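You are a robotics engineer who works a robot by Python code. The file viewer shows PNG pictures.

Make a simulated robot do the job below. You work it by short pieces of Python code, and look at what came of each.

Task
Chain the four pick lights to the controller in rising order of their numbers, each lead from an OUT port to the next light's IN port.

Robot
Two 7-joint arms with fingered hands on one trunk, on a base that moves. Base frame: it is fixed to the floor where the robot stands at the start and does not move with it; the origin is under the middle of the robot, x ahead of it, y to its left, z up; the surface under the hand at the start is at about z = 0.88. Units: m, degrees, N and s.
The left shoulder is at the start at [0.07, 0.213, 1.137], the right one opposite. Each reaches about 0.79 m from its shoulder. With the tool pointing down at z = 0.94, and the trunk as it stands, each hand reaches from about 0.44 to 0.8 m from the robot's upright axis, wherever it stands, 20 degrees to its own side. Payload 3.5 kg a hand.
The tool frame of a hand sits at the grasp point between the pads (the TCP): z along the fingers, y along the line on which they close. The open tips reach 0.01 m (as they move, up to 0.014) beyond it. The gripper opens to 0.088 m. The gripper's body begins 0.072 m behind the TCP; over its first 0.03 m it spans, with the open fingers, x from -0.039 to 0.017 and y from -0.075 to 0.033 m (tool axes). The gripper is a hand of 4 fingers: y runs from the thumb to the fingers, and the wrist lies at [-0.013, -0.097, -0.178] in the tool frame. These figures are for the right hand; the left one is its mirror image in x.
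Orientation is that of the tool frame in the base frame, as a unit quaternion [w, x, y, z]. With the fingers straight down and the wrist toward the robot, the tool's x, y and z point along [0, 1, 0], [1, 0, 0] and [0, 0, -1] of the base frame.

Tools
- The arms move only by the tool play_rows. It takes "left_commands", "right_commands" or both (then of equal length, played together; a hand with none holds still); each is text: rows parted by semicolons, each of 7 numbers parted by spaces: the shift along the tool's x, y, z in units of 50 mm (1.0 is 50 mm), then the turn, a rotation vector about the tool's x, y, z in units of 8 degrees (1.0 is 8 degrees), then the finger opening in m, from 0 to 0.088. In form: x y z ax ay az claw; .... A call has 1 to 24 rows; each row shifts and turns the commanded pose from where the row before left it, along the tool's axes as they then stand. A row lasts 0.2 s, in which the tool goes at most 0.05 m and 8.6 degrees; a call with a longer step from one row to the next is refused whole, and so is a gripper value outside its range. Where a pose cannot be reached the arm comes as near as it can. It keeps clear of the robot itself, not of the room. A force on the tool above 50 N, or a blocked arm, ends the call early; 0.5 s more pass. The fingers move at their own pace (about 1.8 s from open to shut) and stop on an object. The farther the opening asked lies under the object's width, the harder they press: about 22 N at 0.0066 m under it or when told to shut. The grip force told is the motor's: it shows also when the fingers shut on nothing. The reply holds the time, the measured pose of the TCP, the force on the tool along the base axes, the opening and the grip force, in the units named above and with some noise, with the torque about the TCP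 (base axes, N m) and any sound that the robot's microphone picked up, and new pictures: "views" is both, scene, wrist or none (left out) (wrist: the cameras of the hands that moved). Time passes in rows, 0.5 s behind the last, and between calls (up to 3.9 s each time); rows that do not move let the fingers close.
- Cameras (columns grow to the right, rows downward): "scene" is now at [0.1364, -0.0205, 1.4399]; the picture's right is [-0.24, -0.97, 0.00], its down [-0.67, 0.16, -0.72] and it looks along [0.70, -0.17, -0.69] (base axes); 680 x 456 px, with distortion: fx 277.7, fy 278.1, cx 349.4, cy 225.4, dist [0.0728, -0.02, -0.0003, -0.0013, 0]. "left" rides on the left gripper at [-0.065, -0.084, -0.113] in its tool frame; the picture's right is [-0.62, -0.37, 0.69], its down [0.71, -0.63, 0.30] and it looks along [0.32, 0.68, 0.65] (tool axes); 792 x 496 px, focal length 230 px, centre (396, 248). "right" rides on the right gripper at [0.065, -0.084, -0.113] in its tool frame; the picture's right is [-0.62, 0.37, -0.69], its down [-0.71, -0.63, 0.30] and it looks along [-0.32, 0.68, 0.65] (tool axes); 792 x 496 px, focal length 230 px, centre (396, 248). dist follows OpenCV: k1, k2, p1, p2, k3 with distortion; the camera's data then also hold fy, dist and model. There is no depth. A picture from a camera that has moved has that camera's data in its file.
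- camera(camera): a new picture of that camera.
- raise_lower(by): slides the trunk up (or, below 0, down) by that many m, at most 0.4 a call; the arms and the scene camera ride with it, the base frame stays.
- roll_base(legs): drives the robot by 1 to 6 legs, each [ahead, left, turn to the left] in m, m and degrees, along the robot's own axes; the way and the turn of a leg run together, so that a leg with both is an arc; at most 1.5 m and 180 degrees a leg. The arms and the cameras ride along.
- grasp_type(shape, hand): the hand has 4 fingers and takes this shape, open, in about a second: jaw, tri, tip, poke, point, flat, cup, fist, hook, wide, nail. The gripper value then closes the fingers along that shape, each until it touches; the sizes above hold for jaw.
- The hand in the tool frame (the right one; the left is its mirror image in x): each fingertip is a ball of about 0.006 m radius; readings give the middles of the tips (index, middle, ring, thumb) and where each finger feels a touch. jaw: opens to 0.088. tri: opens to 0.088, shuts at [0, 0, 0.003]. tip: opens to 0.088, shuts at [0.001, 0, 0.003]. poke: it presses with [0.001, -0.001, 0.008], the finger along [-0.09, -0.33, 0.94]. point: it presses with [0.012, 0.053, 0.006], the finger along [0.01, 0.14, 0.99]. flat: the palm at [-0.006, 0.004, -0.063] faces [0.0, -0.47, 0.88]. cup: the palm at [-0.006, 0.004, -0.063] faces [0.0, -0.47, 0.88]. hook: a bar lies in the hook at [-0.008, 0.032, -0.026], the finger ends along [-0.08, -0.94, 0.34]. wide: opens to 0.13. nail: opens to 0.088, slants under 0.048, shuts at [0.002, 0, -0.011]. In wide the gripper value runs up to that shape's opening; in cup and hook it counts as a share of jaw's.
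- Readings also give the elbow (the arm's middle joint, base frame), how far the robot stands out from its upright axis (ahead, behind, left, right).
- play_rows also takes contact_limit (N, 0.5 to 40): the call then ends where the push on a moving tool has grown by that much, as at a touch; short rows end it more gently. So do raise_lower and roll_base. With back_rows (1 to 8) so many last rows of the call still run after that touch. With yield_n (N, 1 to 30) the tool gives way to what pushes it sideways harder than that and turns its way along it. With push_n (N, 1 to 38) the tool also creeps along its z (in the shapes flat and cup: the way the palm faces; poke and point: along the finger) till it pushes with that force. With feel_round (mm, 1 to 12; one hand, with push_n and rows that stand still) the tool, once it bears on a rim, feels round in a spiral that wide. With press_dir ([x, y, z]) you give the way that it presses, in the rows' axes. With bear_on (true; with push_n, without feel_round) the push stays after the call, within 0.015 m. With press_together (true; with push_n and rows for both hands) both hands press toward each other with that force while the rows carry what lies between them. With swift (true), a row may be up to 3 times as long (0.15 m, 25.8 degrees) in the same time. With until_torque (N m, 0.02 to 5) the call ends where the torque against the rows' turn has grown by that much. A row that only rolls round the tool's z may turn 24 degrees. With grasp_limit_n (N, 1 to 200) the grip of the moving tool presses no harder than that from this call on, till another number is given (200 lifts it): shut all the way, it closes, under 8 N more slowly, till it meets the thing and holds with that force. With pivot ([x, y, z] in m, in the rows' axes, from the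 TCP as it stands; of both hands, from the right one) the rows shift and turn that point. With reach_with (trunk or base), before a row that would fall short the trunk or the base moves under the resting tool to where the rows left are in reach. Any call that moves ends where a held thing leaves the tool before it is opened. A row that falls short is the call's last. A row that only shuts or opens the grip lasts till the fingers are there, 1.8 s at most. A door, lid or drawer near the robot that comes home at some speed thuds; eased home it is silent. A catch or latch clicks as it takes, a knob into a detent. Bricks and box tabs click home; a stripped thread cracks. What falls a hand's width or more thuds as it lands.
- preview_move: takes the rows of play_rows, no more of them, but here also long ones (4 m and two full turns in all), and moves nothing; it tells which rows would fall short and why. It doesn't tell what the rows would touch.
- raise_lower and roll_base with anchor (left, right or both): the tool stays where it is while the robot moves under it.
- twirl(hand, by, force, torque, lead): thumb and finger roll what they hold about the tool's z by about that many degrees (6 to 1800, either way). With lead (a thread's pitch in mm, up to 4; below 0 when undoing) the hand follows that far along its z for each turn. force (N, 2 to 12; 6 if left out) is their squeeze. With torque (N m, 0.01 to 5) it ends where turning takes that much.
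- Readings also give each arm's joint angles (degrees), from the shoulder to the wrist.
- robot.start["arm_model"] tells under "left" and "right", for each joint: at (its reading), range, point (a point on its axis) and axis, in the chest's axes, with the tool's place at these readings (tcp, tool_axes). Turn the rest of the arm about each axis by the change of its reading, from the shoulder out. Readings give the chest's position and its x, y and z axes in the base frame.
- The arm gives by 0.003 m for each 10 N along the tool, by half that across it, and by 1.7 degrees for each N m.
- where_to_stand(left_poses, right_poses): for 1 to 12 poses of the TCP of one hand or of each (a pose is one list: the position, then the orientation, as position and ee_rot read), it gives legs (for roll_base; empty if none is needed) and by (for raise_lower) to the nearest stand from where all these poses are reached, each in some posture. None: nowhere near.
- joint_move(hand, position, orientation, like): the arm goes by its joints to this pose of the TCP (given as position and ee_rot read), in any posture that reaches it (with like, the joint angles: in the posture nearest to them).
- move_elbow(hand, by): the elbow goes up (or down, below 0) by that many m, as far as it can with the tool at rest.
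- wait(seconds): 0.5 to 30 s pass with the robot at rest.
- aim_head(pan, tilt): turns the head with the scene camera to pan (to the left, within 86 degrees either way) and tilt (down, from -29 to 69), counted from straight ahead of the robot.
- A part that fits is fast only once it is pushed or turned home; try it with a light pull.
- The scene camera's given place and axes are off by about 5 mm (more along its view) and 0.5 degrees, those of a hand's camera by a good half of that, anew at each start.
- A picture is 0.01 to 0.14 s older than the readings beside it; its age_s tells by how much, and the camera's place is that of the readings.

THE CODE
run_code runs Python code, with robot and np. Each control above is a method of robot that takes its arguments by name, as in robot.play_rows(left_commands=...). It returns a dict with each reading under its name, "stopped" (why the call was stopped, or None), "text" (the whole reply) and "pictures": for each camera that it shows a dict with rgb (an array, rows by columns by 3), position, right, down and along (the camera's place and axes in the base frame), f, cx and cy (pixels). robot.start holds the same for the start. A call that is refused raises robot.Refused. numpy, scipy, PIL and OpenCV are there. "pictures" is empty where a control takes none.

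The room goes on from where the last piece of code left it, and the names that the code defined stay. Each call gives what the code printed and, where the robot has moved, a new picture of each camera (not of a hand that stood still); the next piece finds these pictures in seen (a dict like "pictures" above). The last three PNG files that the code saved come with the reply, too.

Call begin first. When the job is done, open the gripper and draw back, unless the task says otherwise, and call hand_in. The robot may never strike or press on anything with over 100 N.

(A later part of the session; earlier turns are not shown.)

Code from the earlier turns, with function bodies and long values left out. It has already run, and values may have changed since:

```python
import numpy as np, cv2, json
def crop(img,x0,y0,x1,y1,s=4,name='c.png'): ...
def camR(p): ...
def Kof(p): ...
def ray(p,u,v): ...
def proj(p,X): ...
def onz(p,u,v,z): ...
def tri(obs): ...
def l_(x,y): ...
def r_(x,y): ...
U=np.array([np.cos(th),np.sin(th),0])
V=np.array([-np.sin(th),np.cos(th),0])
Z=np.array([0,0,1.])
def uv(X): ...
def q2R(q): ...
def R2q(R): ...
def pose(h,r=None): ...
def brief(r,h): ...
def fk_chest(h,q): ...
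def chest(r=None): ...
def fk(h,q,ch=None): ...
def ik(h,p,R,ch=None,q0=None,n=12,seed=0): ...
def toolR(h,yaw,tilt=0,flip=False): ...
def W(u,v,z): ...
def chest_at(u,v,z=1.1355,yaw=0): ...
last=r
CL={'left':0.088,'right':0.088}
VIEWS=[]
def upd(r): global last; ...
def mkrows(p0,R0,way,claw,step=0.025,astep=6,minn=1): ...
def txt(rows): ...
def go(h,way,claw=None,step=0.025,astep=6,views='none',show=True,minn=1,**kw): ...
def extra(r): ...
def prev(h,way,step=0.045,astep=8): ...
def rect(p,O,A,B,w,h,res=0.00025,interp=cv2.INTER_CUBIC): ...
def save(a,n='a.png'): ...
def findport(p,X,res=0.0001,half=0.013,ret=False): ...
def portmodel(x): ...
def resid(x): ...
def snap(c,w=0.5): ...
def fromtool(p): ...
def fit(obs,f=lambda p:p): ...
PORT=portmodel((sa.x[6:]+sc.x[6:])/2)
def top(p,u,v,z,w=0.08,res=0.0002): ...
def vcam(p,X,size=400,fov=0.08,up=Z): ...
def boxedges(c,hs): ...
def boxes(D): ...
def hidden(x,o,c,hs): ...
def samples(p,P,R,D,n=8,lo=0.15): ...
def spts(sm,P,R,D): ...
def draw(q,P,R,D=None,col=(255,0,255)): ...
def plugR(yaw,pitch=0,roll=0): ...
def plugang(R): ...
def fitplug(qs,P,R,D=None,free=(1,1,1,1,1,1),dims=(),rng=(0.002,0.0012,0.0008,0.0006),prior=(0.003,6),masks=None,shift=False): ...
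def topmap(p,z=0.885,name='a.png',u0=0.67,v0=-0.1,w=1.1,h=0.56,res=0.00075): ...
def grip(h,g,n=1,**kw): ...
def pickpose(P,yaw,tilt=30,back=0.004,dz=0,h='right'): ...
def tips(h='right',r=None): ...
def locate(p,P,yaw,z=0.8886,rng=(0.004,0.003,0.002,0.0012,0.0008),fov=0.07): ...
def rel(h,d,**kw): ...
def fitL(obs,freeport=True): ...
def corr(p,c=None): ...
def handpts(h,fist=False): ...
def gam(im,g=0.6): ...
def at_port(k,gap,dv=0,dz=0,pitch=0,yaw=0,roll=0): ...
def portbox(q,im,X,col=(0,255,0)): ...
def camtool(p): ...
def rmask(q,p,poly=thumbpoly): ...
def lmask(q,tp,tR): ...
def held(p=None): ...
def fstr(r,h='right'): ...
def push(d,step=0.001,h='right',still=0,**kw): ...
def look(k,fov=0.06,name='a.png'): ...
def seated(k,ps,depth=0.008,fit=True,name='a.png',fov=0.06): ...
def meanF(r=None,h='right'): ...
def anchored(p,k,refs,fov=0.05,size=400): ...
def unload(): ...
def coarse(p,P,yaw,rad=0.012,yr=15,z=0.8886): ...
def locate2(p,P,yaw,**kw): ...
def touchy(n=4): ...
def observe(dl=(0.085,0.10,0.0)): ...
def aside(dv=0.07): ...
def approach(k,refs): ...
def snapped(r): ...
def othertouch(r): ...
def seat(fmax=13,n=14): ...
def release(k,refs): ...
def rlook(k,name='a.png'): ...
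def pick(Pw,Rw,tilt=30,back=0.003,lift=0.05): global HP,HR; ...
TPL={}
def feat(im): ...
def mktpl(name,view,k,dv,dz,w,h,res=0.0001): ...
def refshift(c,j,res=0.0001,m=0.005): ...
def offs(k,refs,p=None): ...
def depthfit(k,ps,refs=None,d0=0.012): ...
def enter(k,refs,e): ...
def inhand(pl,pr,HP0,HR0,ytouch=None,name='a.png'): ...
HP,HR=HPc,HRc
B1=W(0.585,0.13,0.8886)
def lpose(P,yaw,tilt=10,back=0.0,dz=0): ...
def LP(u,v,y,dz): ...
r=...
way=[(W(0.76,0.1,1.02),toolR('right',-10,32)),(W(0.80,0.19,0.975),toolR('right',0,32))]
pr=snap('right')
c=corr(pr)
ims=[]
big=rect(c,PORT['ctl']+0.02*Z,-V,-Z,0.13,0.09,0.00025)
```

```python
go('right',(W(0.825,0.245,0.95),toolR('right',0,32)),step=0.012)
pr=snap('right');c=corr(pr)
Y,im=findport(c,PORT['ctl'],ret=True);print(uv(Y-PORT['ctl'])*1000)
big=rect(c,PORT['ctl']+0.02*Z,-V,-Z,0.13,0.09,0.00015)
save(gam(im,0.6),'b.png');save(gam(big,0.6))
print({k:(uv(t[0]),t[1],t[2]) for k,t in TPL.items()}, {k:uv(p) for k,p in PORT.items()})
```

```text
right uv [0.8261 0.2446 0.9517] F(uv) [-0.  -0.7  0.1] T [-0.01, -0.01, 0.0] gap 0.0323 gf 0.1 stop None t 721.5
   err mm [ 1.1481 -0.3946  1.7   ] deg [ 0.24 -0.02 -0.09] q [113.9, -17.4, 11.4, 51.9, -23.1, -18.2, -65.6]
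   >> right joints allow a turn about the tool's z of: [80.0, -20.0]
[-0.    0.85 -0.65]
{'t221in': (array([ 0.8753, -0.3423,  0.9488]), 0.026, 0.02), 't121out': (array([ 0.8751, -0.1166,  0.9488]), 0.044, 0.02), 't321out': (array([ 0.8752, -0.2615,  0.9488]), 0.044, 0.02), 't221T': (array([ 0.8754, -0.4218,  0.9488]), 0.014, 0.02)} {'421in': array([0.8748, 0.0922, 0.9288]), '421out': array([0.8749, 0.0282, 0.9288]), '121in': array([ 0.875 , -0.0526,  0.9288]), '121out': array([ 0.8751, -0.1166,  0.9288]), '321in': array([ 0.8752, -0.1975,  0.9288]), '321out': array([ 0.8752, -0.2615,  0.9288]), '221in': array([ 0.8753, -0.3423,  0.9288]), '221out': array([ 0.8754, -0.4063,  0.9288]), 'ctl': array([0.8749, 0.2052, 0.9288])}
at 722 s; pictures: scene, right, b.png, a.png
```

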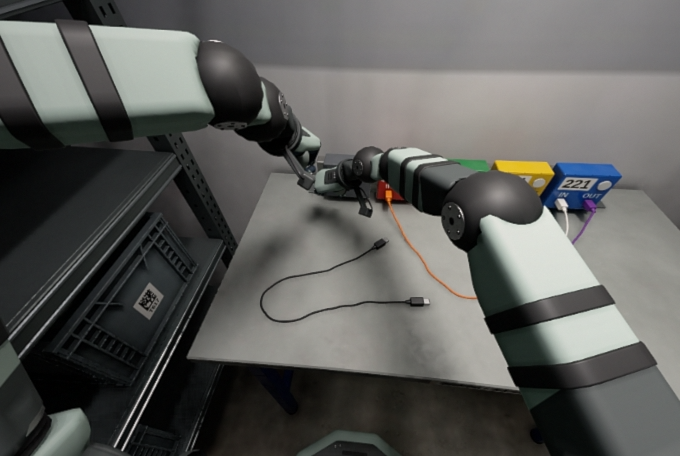

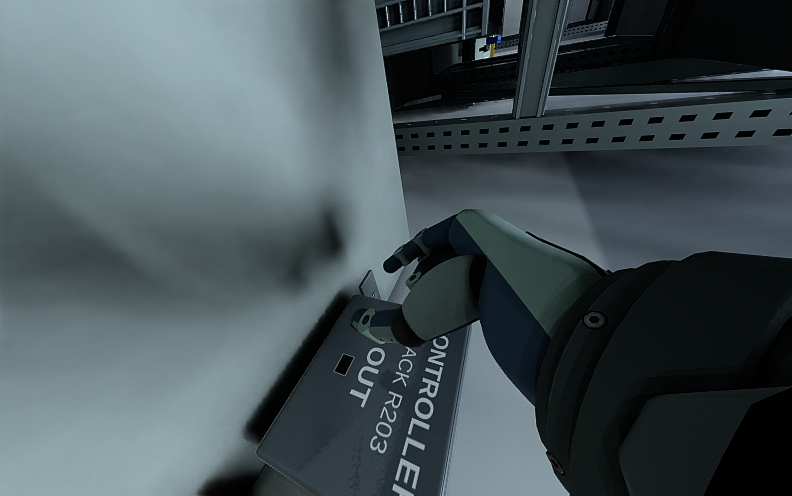

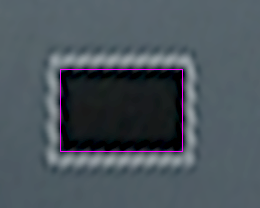

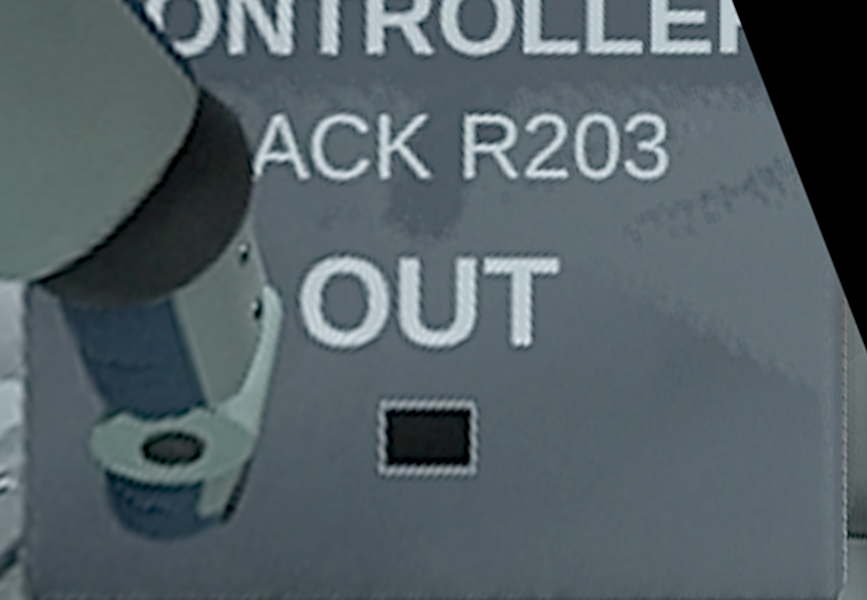

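```python
PORT['ctl']=PORT['ctl']+0.0009*V
a=mktpl('tctlT',pr,'ctl',-0.0155,0.02,0.013,0.02);b=mktpl('tctl203',pr,'ctl',-0.0285,0.0425,0.018,0.014)
rv=[p for p in VIEWS if p['cam']=='right']
for p in rv[-5:]:
    print(uv(p['tp']),uv(refshift(corr(p),'tctl203'))*1000)
B1=W(0.727,0.106,0.8886)
way=[(W(0.79,0.19,0.98),toolR('right',-10,32)),pickpose(B1,-48,33,0.002,dz=0.07),pickpose(B1,-48,33,0.002,dz=0.035)]
prev('right',way+[pickpose(B1,-48,33,0.002)])
go('right',way,step=0.018)
pr=snap('right')
Pw,Rw,im=locate2(pr,B1,-48,rad=0.012,yr=15)
save(gam(im,0.6))
```

```text
match tctl203 0.34
[ 0.8505 -0.4065  0.9321] [-0.   0.5 -3.2]
   match tctl203 0.33
[ 0.8588 -0.4055  0.9322] [-0.   1.6 -3.4]
   match tctl203 0.11
[ 0.8378 -0.4063  0.9699] [-0. -5.  5.]
   match tctl203 0.97
[0.799  0.1901 0.9733] [-0.  -0.3 -0.9]
   match tctl203 1.0
[0.8262 0.2445 0.9516] [ 0.  -0.1 -0.6]
every row is in reach
right fingertips at the last pose, as now bent (base frame): [[0.753, 0.031, 0.888], [0.722, 0.031, 0.928], [0.724, 0.023, 0.942], [0.714, 0.004, 0.889]]
right uv [0.725  0.1086 0.9274] F(uv) [ 0.1 -0.7  0.5] T [0.0, 0.05, -0.03] gap 0.0323 gf 0.0 stop None t 725.1
   err mm [-0.3957 -0.296   1.0117] deg [-0.02 -0.26  0.11] q [133.9, -11.8, 31.1, 104.4, 29.0, 17.9, -32.7]
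   >> right joints allow a turn about the tool's z of: [20.0, -100.0]
plug [0.7224 0.1102 0.8886] [-48.3968  -0.       0.    ]
at 726 s; pictures: scene, right, a.png
```

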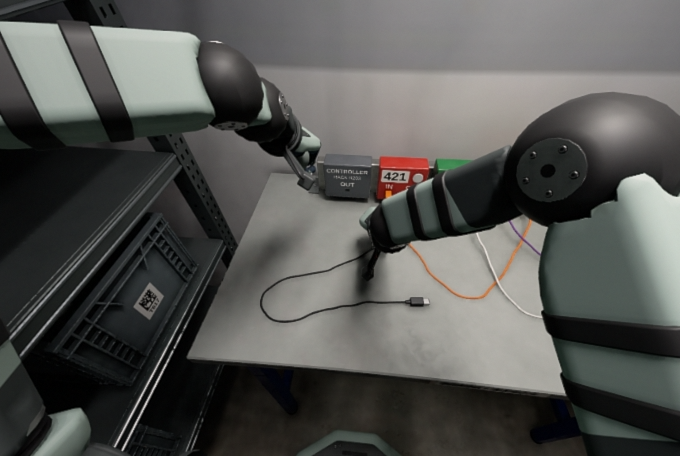

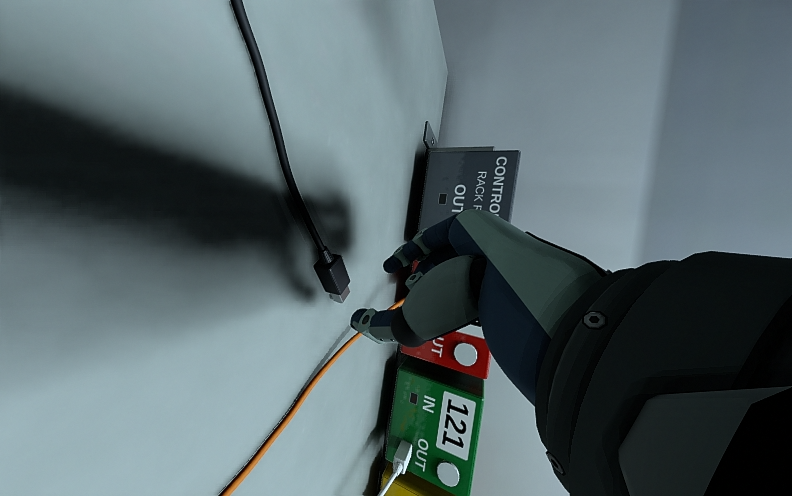

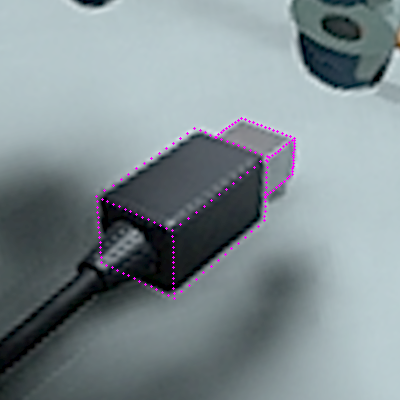

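```python
y=plugang(Rw)[0]
go('right',pickpose(Pw,y,33,0.002,dz=0.025),step=0.01,show=False)
pr=snap('right');Pw2,Rw2,im2=locate(pr,Pw,y,rng=(0.0015,0.001,0.0008))
Pw=(Pw+Pw2)/2;Rw=plugR((y+plugang(Rw2)[0])/2)
pick(Pw,Rw,tilt=33,back=0.002,lift=0.04)
pr=snap('right');P,R=held(pr);q=vcam(corr(pr),P,400,0.07)
save(gam(np.hstack([im2,draw(q,P,R)]),0.6))
```

```text
plug [0.7228 0.1116 0.8886] [-48.0334  -0.       0.    ]
right uv [0.7204 0.113  0.8936] F(uv) [ 0.1 -0.1  0.3] T [0.01, 0.02, -0.01] gap 0.0323 gf 0.0 stop None t 728.4
   err mm [-0.6113 -0.6828  1.9117] deg [-0.04 -0.13  0.18] q [127.1, -11.3, 33.2, 102.8, 33.0, 22.5, -33.5]
   >> right joints allow a turn about the tool's z of: [30.0, -100.0]
right uv [0.7203 0.1132 0.8937] F(uv) [-0.1 -0.2  0.9] T [-0.02, 0.02, 0.02] gap 0.0097 gf 22.0 stop None t 730.9
   >> left_mean force: [0.0, 0.07, -0.07]
   >> right_mean force: [0.13, 0.17, 0.01]
   >> right_touch: [[0.0003, 0.007, 0.0019], -, -, [0.0003, -0.0085, 0.0016]]
   >> right joints allow a turn about the tool's z of: [30.0, -100.0]
HP [-0.0075  0.1606  6.0936]
moved [ 0.4  1.5 39.9] nose [0.7402 0.0933 0.9285] F [-0.5  0.3 -0.3] T [-0.01, 0.01, -0.02] gap 0.0097 
   >> right_touch: [[0.0009, 0.0069, 0.0038], -, -, [0.0005, -0.0084, 0.0016]]
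at 733 s; pictures: scene, right, a.png
```

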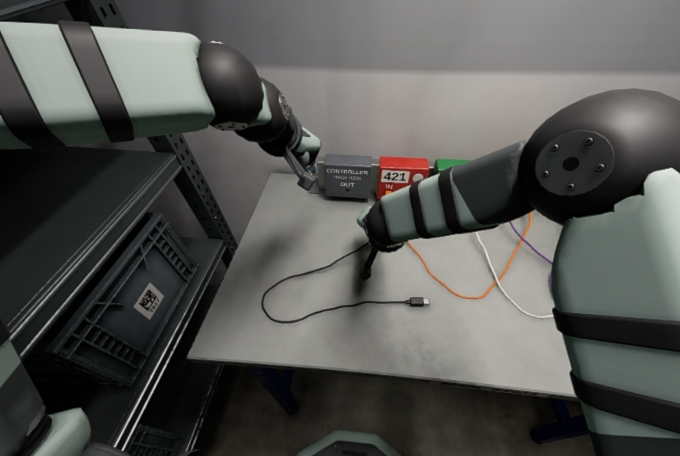

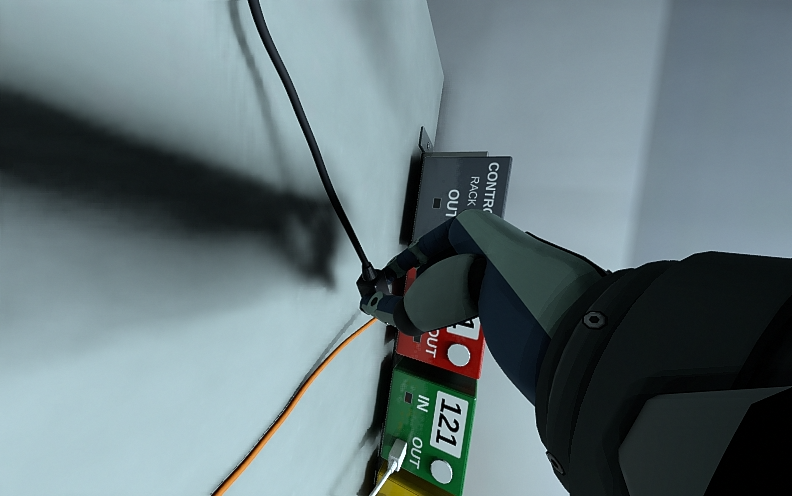

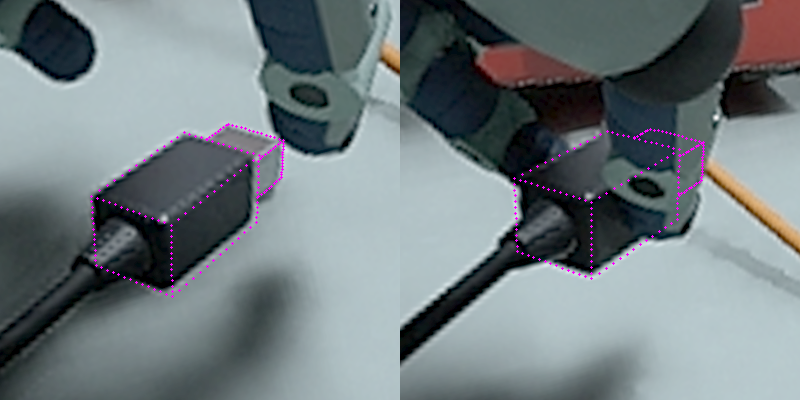

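```python
go('right',[(W(0.74,0.07,0.955),toolR('right',-25,33)),(W(0.74,0.02,0.972),toolR('right',0,33))],step=0.012)
ch=(np.array(last['chest position']),np.array(last['chest axes']).T)
for p,R in [(W(0.77,0.2,1.05),toolR('left',30,25)),(W(0.825,0.12,0.97),toolR('left',0,25))]:
    s=ik('left',p,R,ch,q0=last['left_joint angles'],n=1)
    print([(round(m),q.tolist(),[uv(x).round(2).tolist() for x in fk('left',q,ch)[2][3:]]) for m,q in s])
print(uv(np.array(last['left_elbow'])),last['stands out'])
topmap(snap('scene'),v0=0.05,w=0.9);
```

```text
right uv [0.7402 0.0193 0.9719] F(uv) [ 0.5 -0.7 -0.8] T [0.01, 0.01, -0.04] gap 0.0091 gf 22.9 stop None t 736.0
   err mm [ 0.1592 -0.6531 -0.1   ] deg [ 0.43  0.17 -0.05] q [136.4, 22.1, 14.9, 101.9, -16.4, -11.7, -103.8]
   >> right_touch: [[0.0014, 0.0074, 0.0025], -, -, [0.0008, -0.0085, 0.0024]]
   >> right joints allow a turn about the tool's z of: [80.0, -100.0]
[(39, [123.0, 24.0, 66.0, 88.0, 45.0, -4.0, -87.0], [[0.48, 0.45, 1.28], [0.62, 0.28, 1.26], [0.67, 0.26, 1.21], [0.7, 0.24, 1.17]])]
[(29, [111.0, 6.0, 49.0, 57.0, 13.0, -32.0, -104.0], [[0.52, 0.36, 1.22], [0.71, 0.25, 1.17], [0.76, 0.22, 1.14], [0.78, 0.19, 1.1]])]
[0.3883 0.4414 1.3708] [0.59, 0.265, 0.376, 0.385]
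at 737 s; pictures: scene, right, a.png
```

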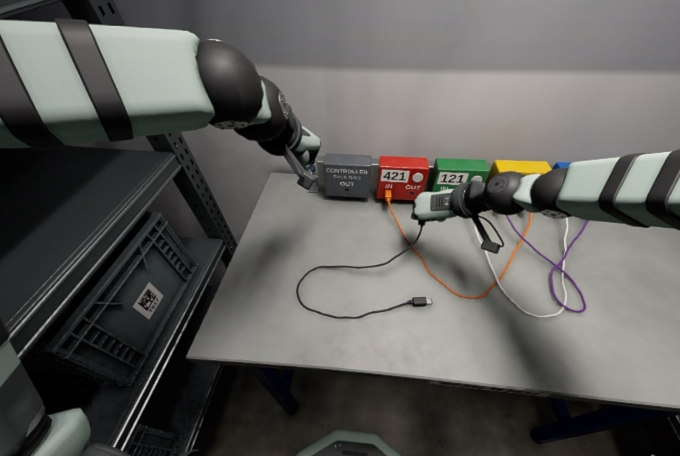

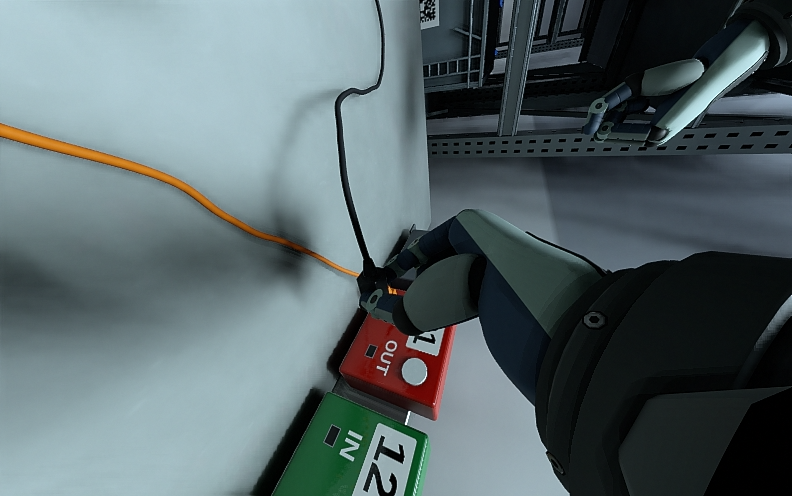

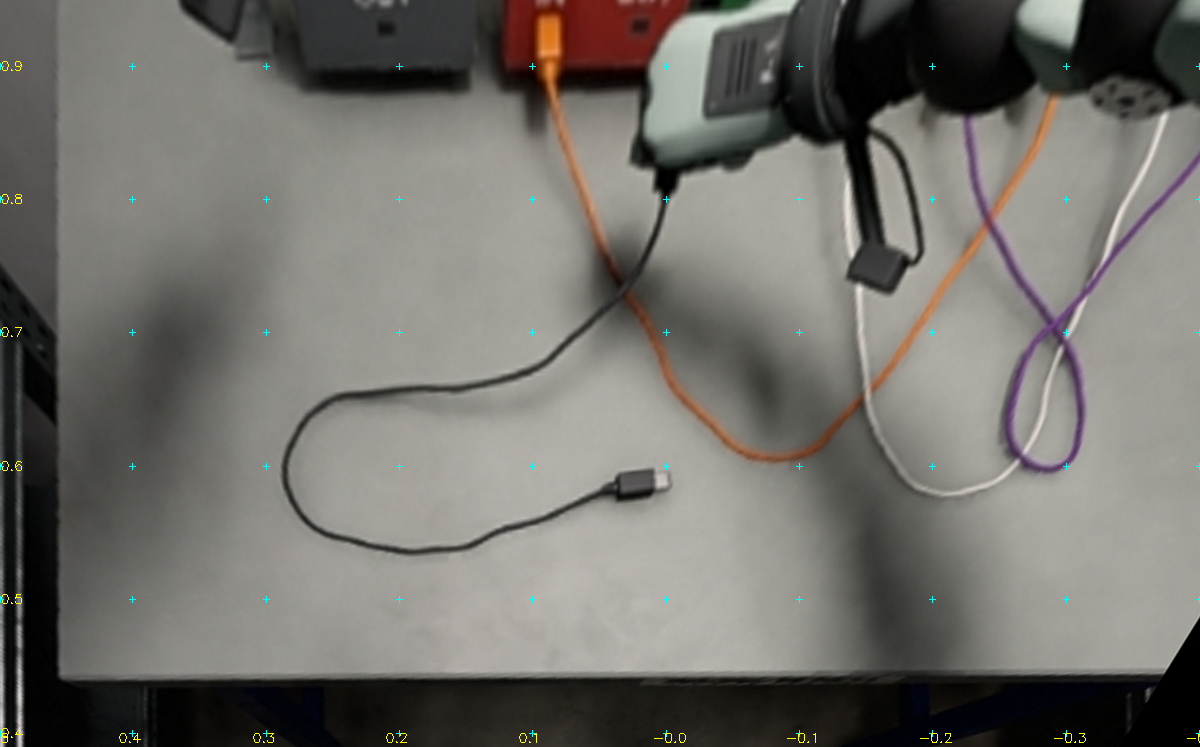

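```python
go('left',[(W(0.76,0.19,1.07),toolR('left',48,22))],step=0.02);print(last['stands out'])
go('left',[(W(0.80,0.14,1.02),toolR('left',18,25))],step=0.02);print(last['stands out'])
observe();print(last['stands out'])
pl=snap('left');pr=snap('right',0);a=touchy()
HPc,HRc,HPl=inhand(pl,pr,HP,HR,ytouch=a[:,1].mean())
```

```text
left uv [0.7601 0.189  1.0721] F(uv) [-0.5 -0.4 -0.8] T [0.01, 0.02, 0.01] gap 0.0802 gf 0.0 stop None t 738.3
   err mm [ 0.127  -0.9547  2.1   ] deg [ 0.08 -0.11 -0.11] q [138.9, 10.0, 47.8, 90.3, 38.6, -8.9, -54.1]
   >> right_touch: [[0.001, 0.0084, 0.0033], -, -, [-0.0004, -0.0083, 0.0015]]
   >> left joints allow a turn about the tool's z of: [90.0, -70.0]
[0.623, 0.265, 0.312, 0.386]
left uv [0.7995 0.1399 1.0192] F(uv) [0.3 0.7 0.6] T [0.0, 0.0, 0.02] gap 0.0802 gf 0.2 stop None t 740.1
   err mm [-0.4875 -0.1213 -0.8   ] deg [-0.1   0.05  0.03] q [126.3, 8.4, 43.6, 77.7, 16.4, -16.8, -82.0]
   >> right_touch: [[0.0005, 0.008, 0.0032], -, -, [-0.0003, -0.0087, 0.0032]]
   >> left joints allow a turn about the tool's z of: [60.0, -100.0]
[0.66, 0.265, 0.309, 0.386]
left uv [0.8231 0.119  0.9671] F(uv) [-0.8  0.5  0.9] T [-0.04, 0.01, 0.02] gap 0.0802 gf 0.1 stop None t 741.6
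   err mm [-1.8671 -0.3327 -0.1839] deg [-0.04 -0.12 -0.29] q [113.5, 4.3, 40.3, 60.0, 3.5, -31.5, -96.6]
   >> right_touch: [[0.0004, 0.0078, 0.0019], -, -, [0.0001, -0.008, 0.0017]]
   >> left joints allow a turn about the tool's z of: [30.0, -140.0]
[0.679, 0.265, 0.291, 0.386]
touch [[1.2, 8.1, 3.3], [-0.2, -7.9, 2.1]]
before [-0.0075  0.1606  6.0936] [-0.1214 -0.1057  0.4598] 
left fit [-2.1007  0.1     4.0191] [-1.7132 -0.4656 -0.8583] 
right fit [-0.1573  0.1     5.4945]
at 744 s; pictures: scene, left, a.png
```

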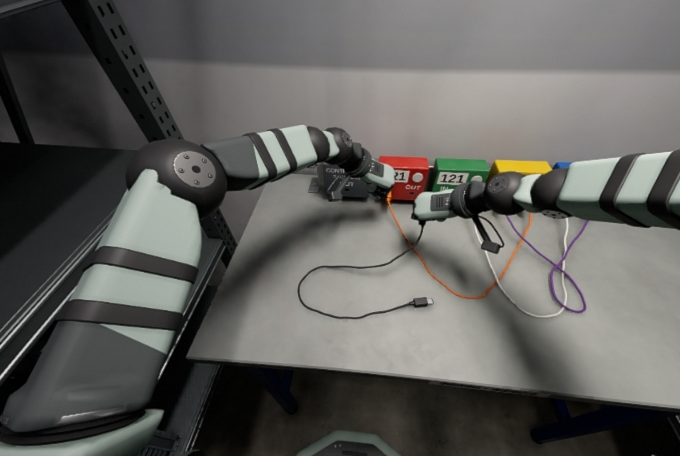

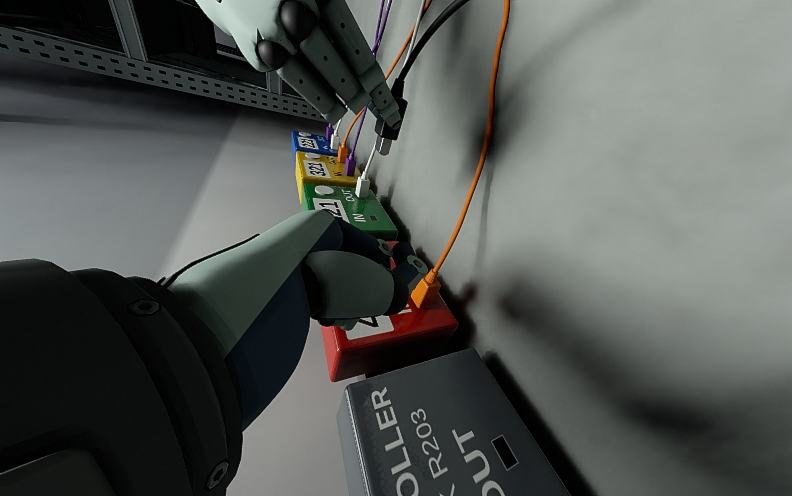

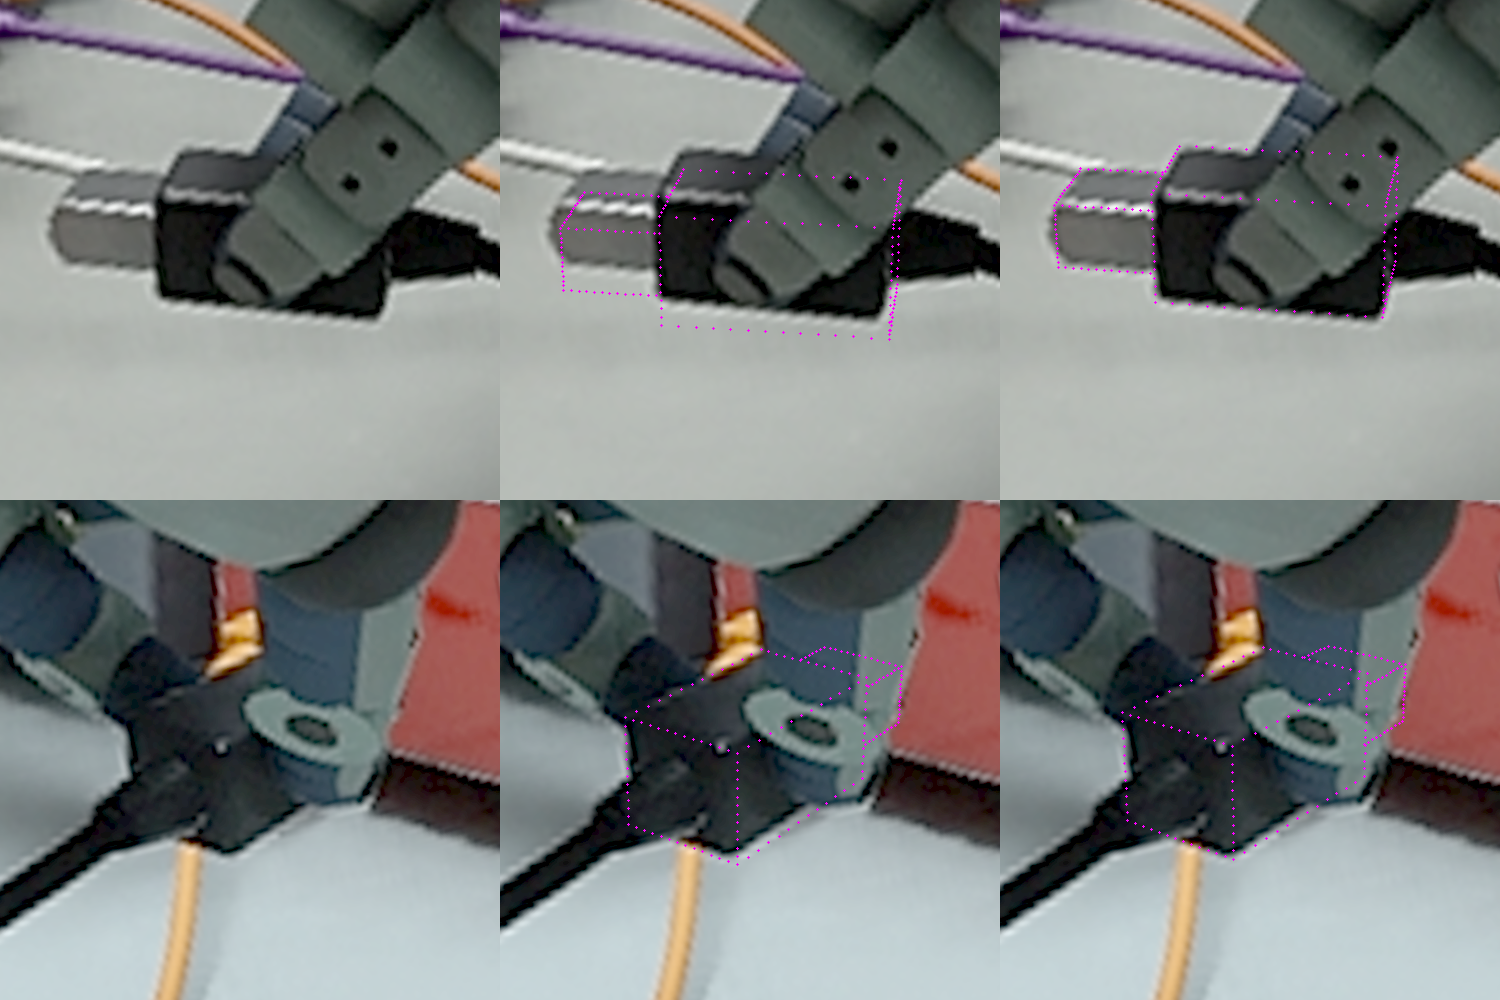

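```python
tp,tR=camtool(pr);cl=corr(pl)
P,R=tp+tR@HPl,tR@HRc
ql=vcam(cl,P+R[:,0]*0.004,700,0.055);ql['rgb']=gam(ql['rgb'],0.6)
ql5=vcam(cl,P+R[:,0]*0.004,500,0.06);ql5['rgb']=gam(ql5['rgb']);ml=lmask(ql5,tp,tR)
P2,R2=P,R
for rr in (0.0008,0.0006,0.0006,0.0005):
    P2,R2,_=fitplug([ql5],P2,R2,free=(1,0,1,0,1,0),rng=(rr,),prior=(0.002,10),masks=[ml]);print(uv(P2),plugang(R2))
save(np.hstack([draw(ql,P,R),draw(ql,P2,R2)]))
```

```text
[0.7444 0.019  0.9683] [-1.7132  0.461  -0.7163]
[0.7444 0.019  0.9683] [-1.7136  0.7091 -0.6783]
[0.7444 0.019  0.9681] [-1.7145  1.0872 -0.6204]
[0.7444 0.019  0.9681] [-1.715   1.2462 -0.596 ]
at 744 s; pictures: a.png
```

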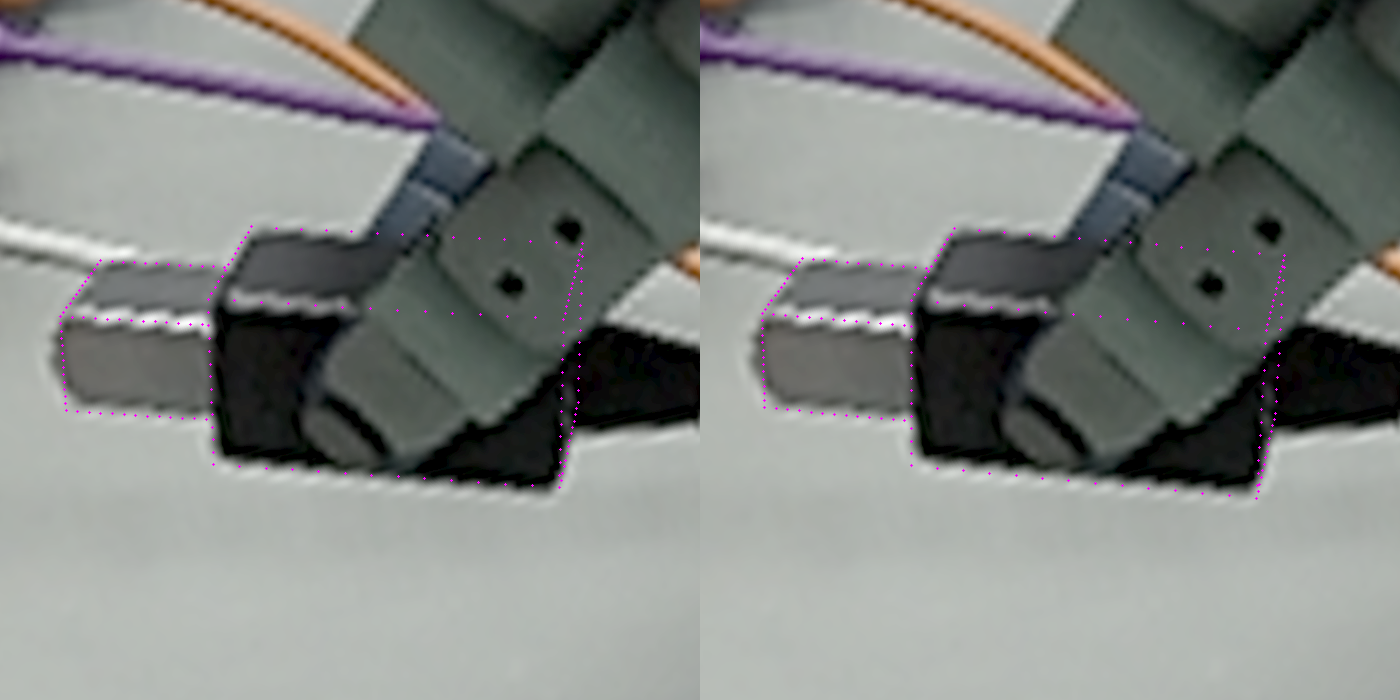

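```python
HRn=tR.T@R2
for i in range(2):
    HPc,HRn,HPl=inhand(pl,pr,HPc,HRn,ytouch=0.0001)
HP,HR=HPc,HRn
p0,R0=pose('left')
go('left',(W(0.80,0.135,1.04),toolR('left',10,10)),step=0.015)
pl2=snap('left');pr2=snap('right',0)
HP3,HR3,HPl3=inhand(pl2,pr2,HP,HR,ytouch=0.0001,name='b.png')
```

```text
before [-0.1573  0.1     5.4945] [-1.715   1.2462 -0.596 ] 
left fit [-1.9436  0.1     4.3189] [-2.472   0.3136 -0.979 ] 
right fit [-0.3219  0.1     5.6701]
before [-0.3219  0.1     5.6701] [-2.472   0.3136 -0.979 ] 
left fit [-1.9754  0.1     4.1756] [-2.7187 -0.206  -1.5927] 
right fit [-0.1715  0.1     5.5392]
left uv [0.8001 0.1361 1.0382] F(uv) [-0.2  0.6  0.1] T [0.02, 0.03, 0.0] gap 0.0802 gf 0.0 stop None t 746.4
   err mm [ 0.0749  1.1192 -1.8   ] deg [0.07 0.13 0.11] q [120.4, 4.5, 43.4, 55.2, 12.7, -47.7, -81.5]
   >> right_touch: [[0.0012, 0.0079, 0.0031], -, -, [0.0023, -0.0079, 0.003]]
   >> left joints allow a turn about the tool's z of: [20.0, -110.0]
before [-0.1715  0.1     5.5392] [-2.7101 -0.1986 -1.5955] 
left fit [-1.5916  0.1     0.2308] [-3.7607 -1.588  -0.7288] 
right fit [0.9599 0.1    5.4927]
at 747 s; pictures: scene, left, a.png, b.png
```

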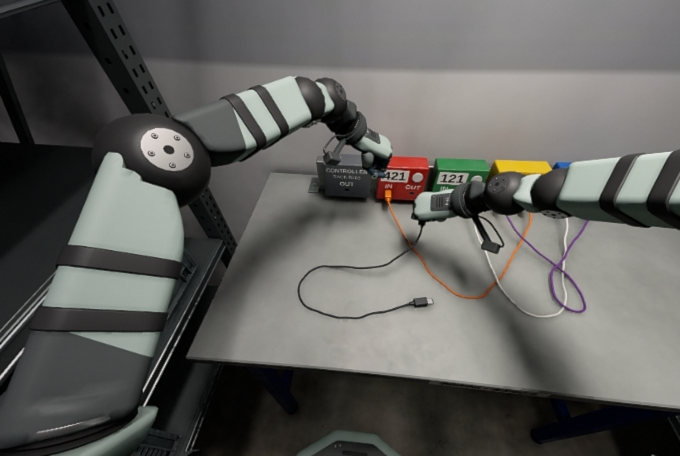

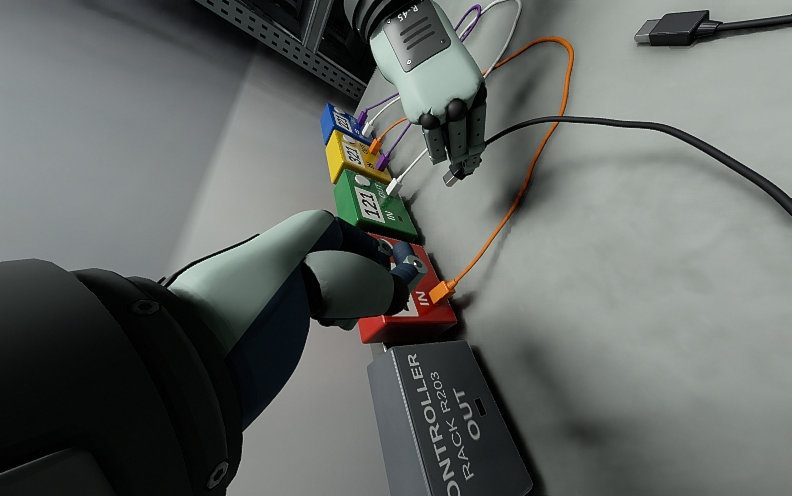

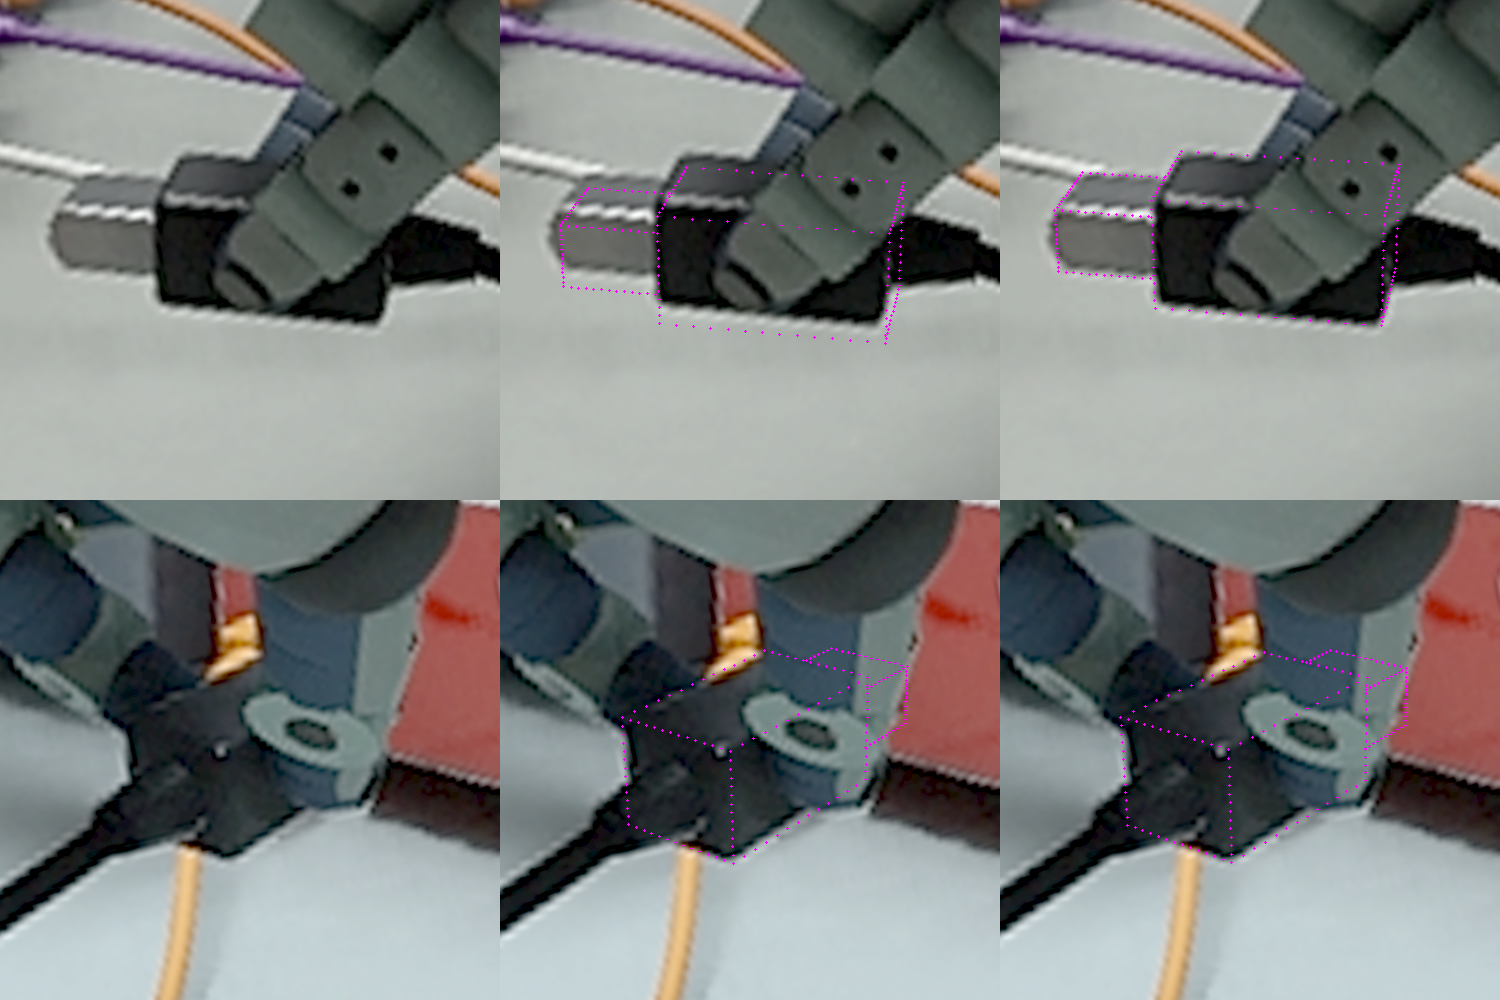

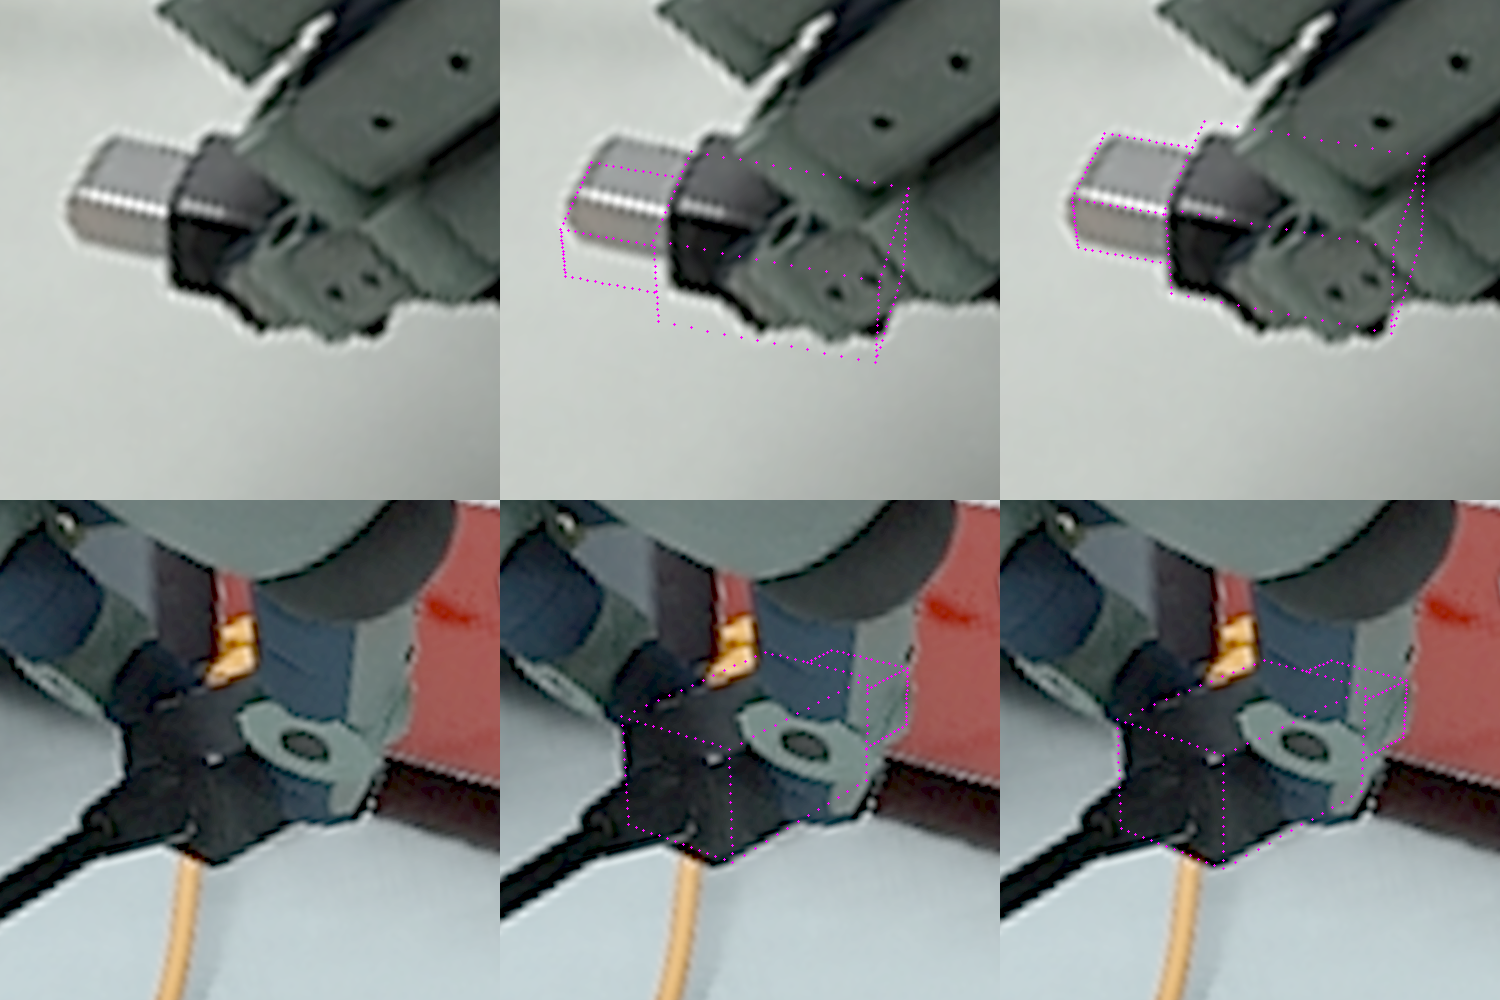

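```python
rv=[p for p in VIEWS if p['cam']=='right'][-4:]
ims=[cv2.resize(gam(p['rgb'][235:345,335:445],0.5),None,fx=4.5,fy=4.5,interpolation=cv2.INTER_CUBIC) for p in rv]
save(np.vstack([np.hstack(ims[:2]),np.hstack(ims[2:])]))
def sh(a,b,box):
    y0,y1,x0,x1=box
    A=cv2.resize(cv2.cvtColor(a['rgb'][y0:y1,x0:x1],cv2.COLOR_RGB2GRAY),None,fx=8,fy=8,interpolation=cv2.INTER_CUBIC)
    B=cv2.resize(cv2.cvtColor(b['rgb'][y0-5:y1+5,x0-5:x1+5],cv2.COLOR_RGB2GRAY),None,fx=8,fy=8,interpolation=cv2.INTER_CUBIC)
    s=cv2.matchTemplate(B,A,cv2.TM_CCOEFF_NORMED);y,x=np.unravel_index(s.argmax(),s.shape);return (x-40)/8,(y-40)/8,round(float(s.max()),2)
for p in rv:
    print(p.get('idx'),p.get('age_s'),'screw',sh(pr,p,(305,335,580,610)),'hub',sh(pr,p,(293,311,367,385)),'palm',sh(pr,p,(245,275,455,495)))
```

```text
192 0.069 screw (np.float64(0.0), np.float64(0.0), 0.99) hub (np.float64(-0.375), np.float64(-3.625), 0.38) palm (np.float64(0.625), np.float64(0.875), 0.98)
193 0.08 screw (np.float64(0.0), np.float64(0.0), 0.99) hub (np.float64(-0.5), np.float64(0.875), 0.97) palm (np.float64(0.0), np.float64(-0.125), 0.99)
196 0.071 screw (np.float64(0.0), np.float64(0.0), 1.0) hub (np.float64(0.0), np.float64(0.0), 1.0) palm (np.float64(0.0), np.float64(0.0), 1.0)
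198 0.089 screw (np.float64(0.0), np.float64(0.0), 1.0) hub (np.float64(-1.75), np.float64(-1.625), 0.97) palm (np.float64(0.0), np.float64(0.0), 1.0)
at 747 s; pictures: a.png
```

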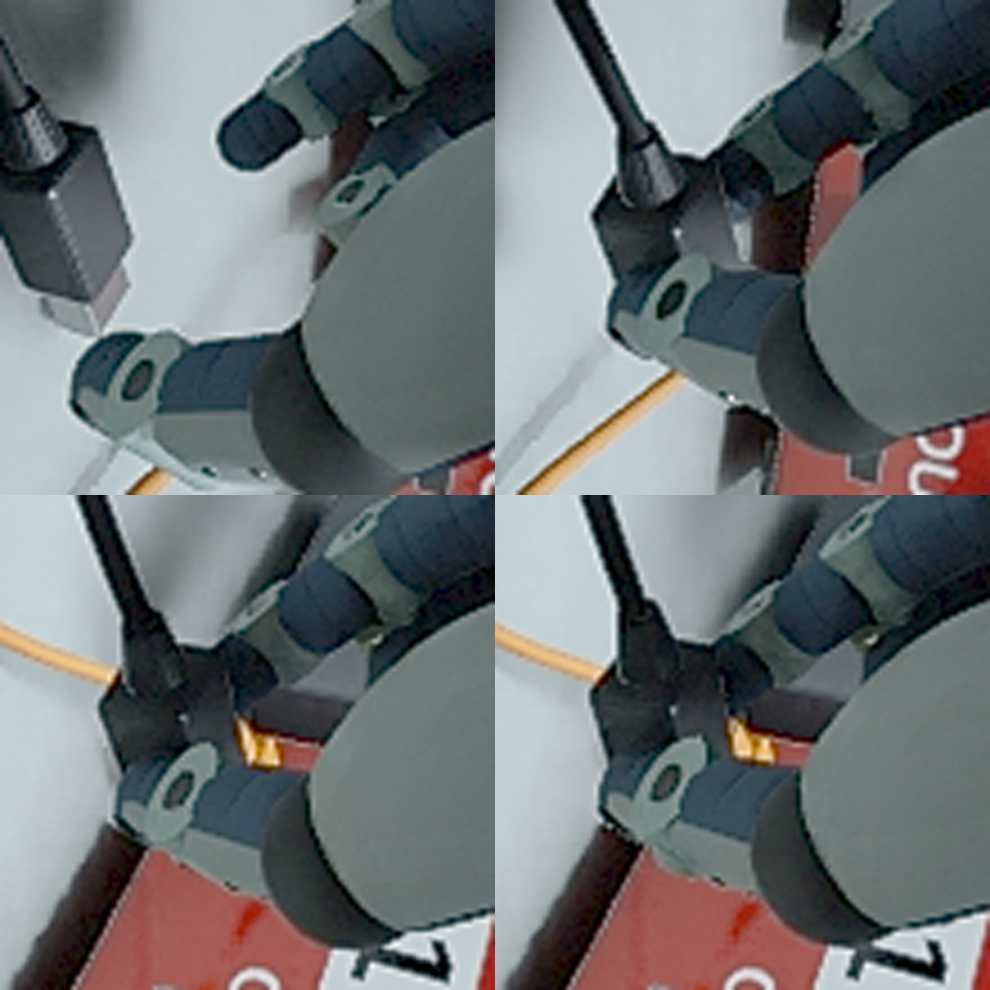

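```python
for i in range(6):
    p=snap('right');print(last['clock'],'hub',sh(pr,p,(293,311,367,385)),'boot',sh(pr,p,(262,285,358,378)),last['right_touch'],last['right_finger_gap'],last['right_grasp_force'],last['right_fingertips'][0],last['right_fingertips'][3])
```

```text
747.4 hub (np.float64(-1.5), np.float64(-1.375), 0.97) boot (np.float64(-0.125), np.float64(-1.875), 0.96) [[0.0013, 0.0074, 0.0029], None, None, [0.0019, -0.0077, 0.0018]] 0.0092 22.0 [0.0008, 0.0097, 0.0027] [0.0018, -0.0125, 0.0028]
747.9 hub (np.float64(-1.5), np.float64(-1.375), 0.97) boot (np.float64(-0.125), np.float64(-1.875), 0.96) [[0.0012, 0.009, 0.0029], None, None, [0.0021, -0.0074, 0.002]] 0.0092 21.7 [0.0008, 0.0097, 0.0027] [0.0018, -0.0125, 0.0028]
748.5 hub (np.float64(-0.625), np.float64(-0.375), 0.98) boot (np.float64(0.0), np.float64(-0.625), 0.98) [[0.0008, 0.0077, 0.003], None, None, [0.0004, -0.0083, 0.0018]] 0.0091 21.6 [0.0008, 0.0097, 0.0027] [0.0013, -0.0122, 0.0017]
749.0 hub (np.float64(-0.625), np.float64(-0.375), 0.97) boot (np.float64(0.0), np.float64(-0.625), 0.98) [[0.001, 0.0079, 0.0029], None, None, [0.0011, -0.0082, 0.0022]] 0.0091 21.9 [0.0008, 0.0097, 0.0027] [0.0013, -0.0122, 0.0017]
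749.5 hub (np.float64(-0.625), np.float64(-0.375), 0.97) boot (np.float64(0.0), np.float64(-0.625), 0.98) [[0.0011, 0.0076, 0.0033], None, None, [0.0009, -0.0081, 0.0022]] 0.0091 22.0 [0.0008, 0.0097, 0.0027] [0.0013, -0.0122, 0.0017]
750.0 hub (np.float64(-0.625), np.float64(-0.375), 0.97) boot (np.float64(0.0), np.float64(-0.625), 0.98) [[0.0012, 0.0083, 0.0033], None, None, [0.0008, -0.008, 0.0019]] 0.0091 22.1 [0.0008, 0.0097, 0.0027] [0.0013, -0.0122, 0.0017]
at 750 s; pictures: scene
```

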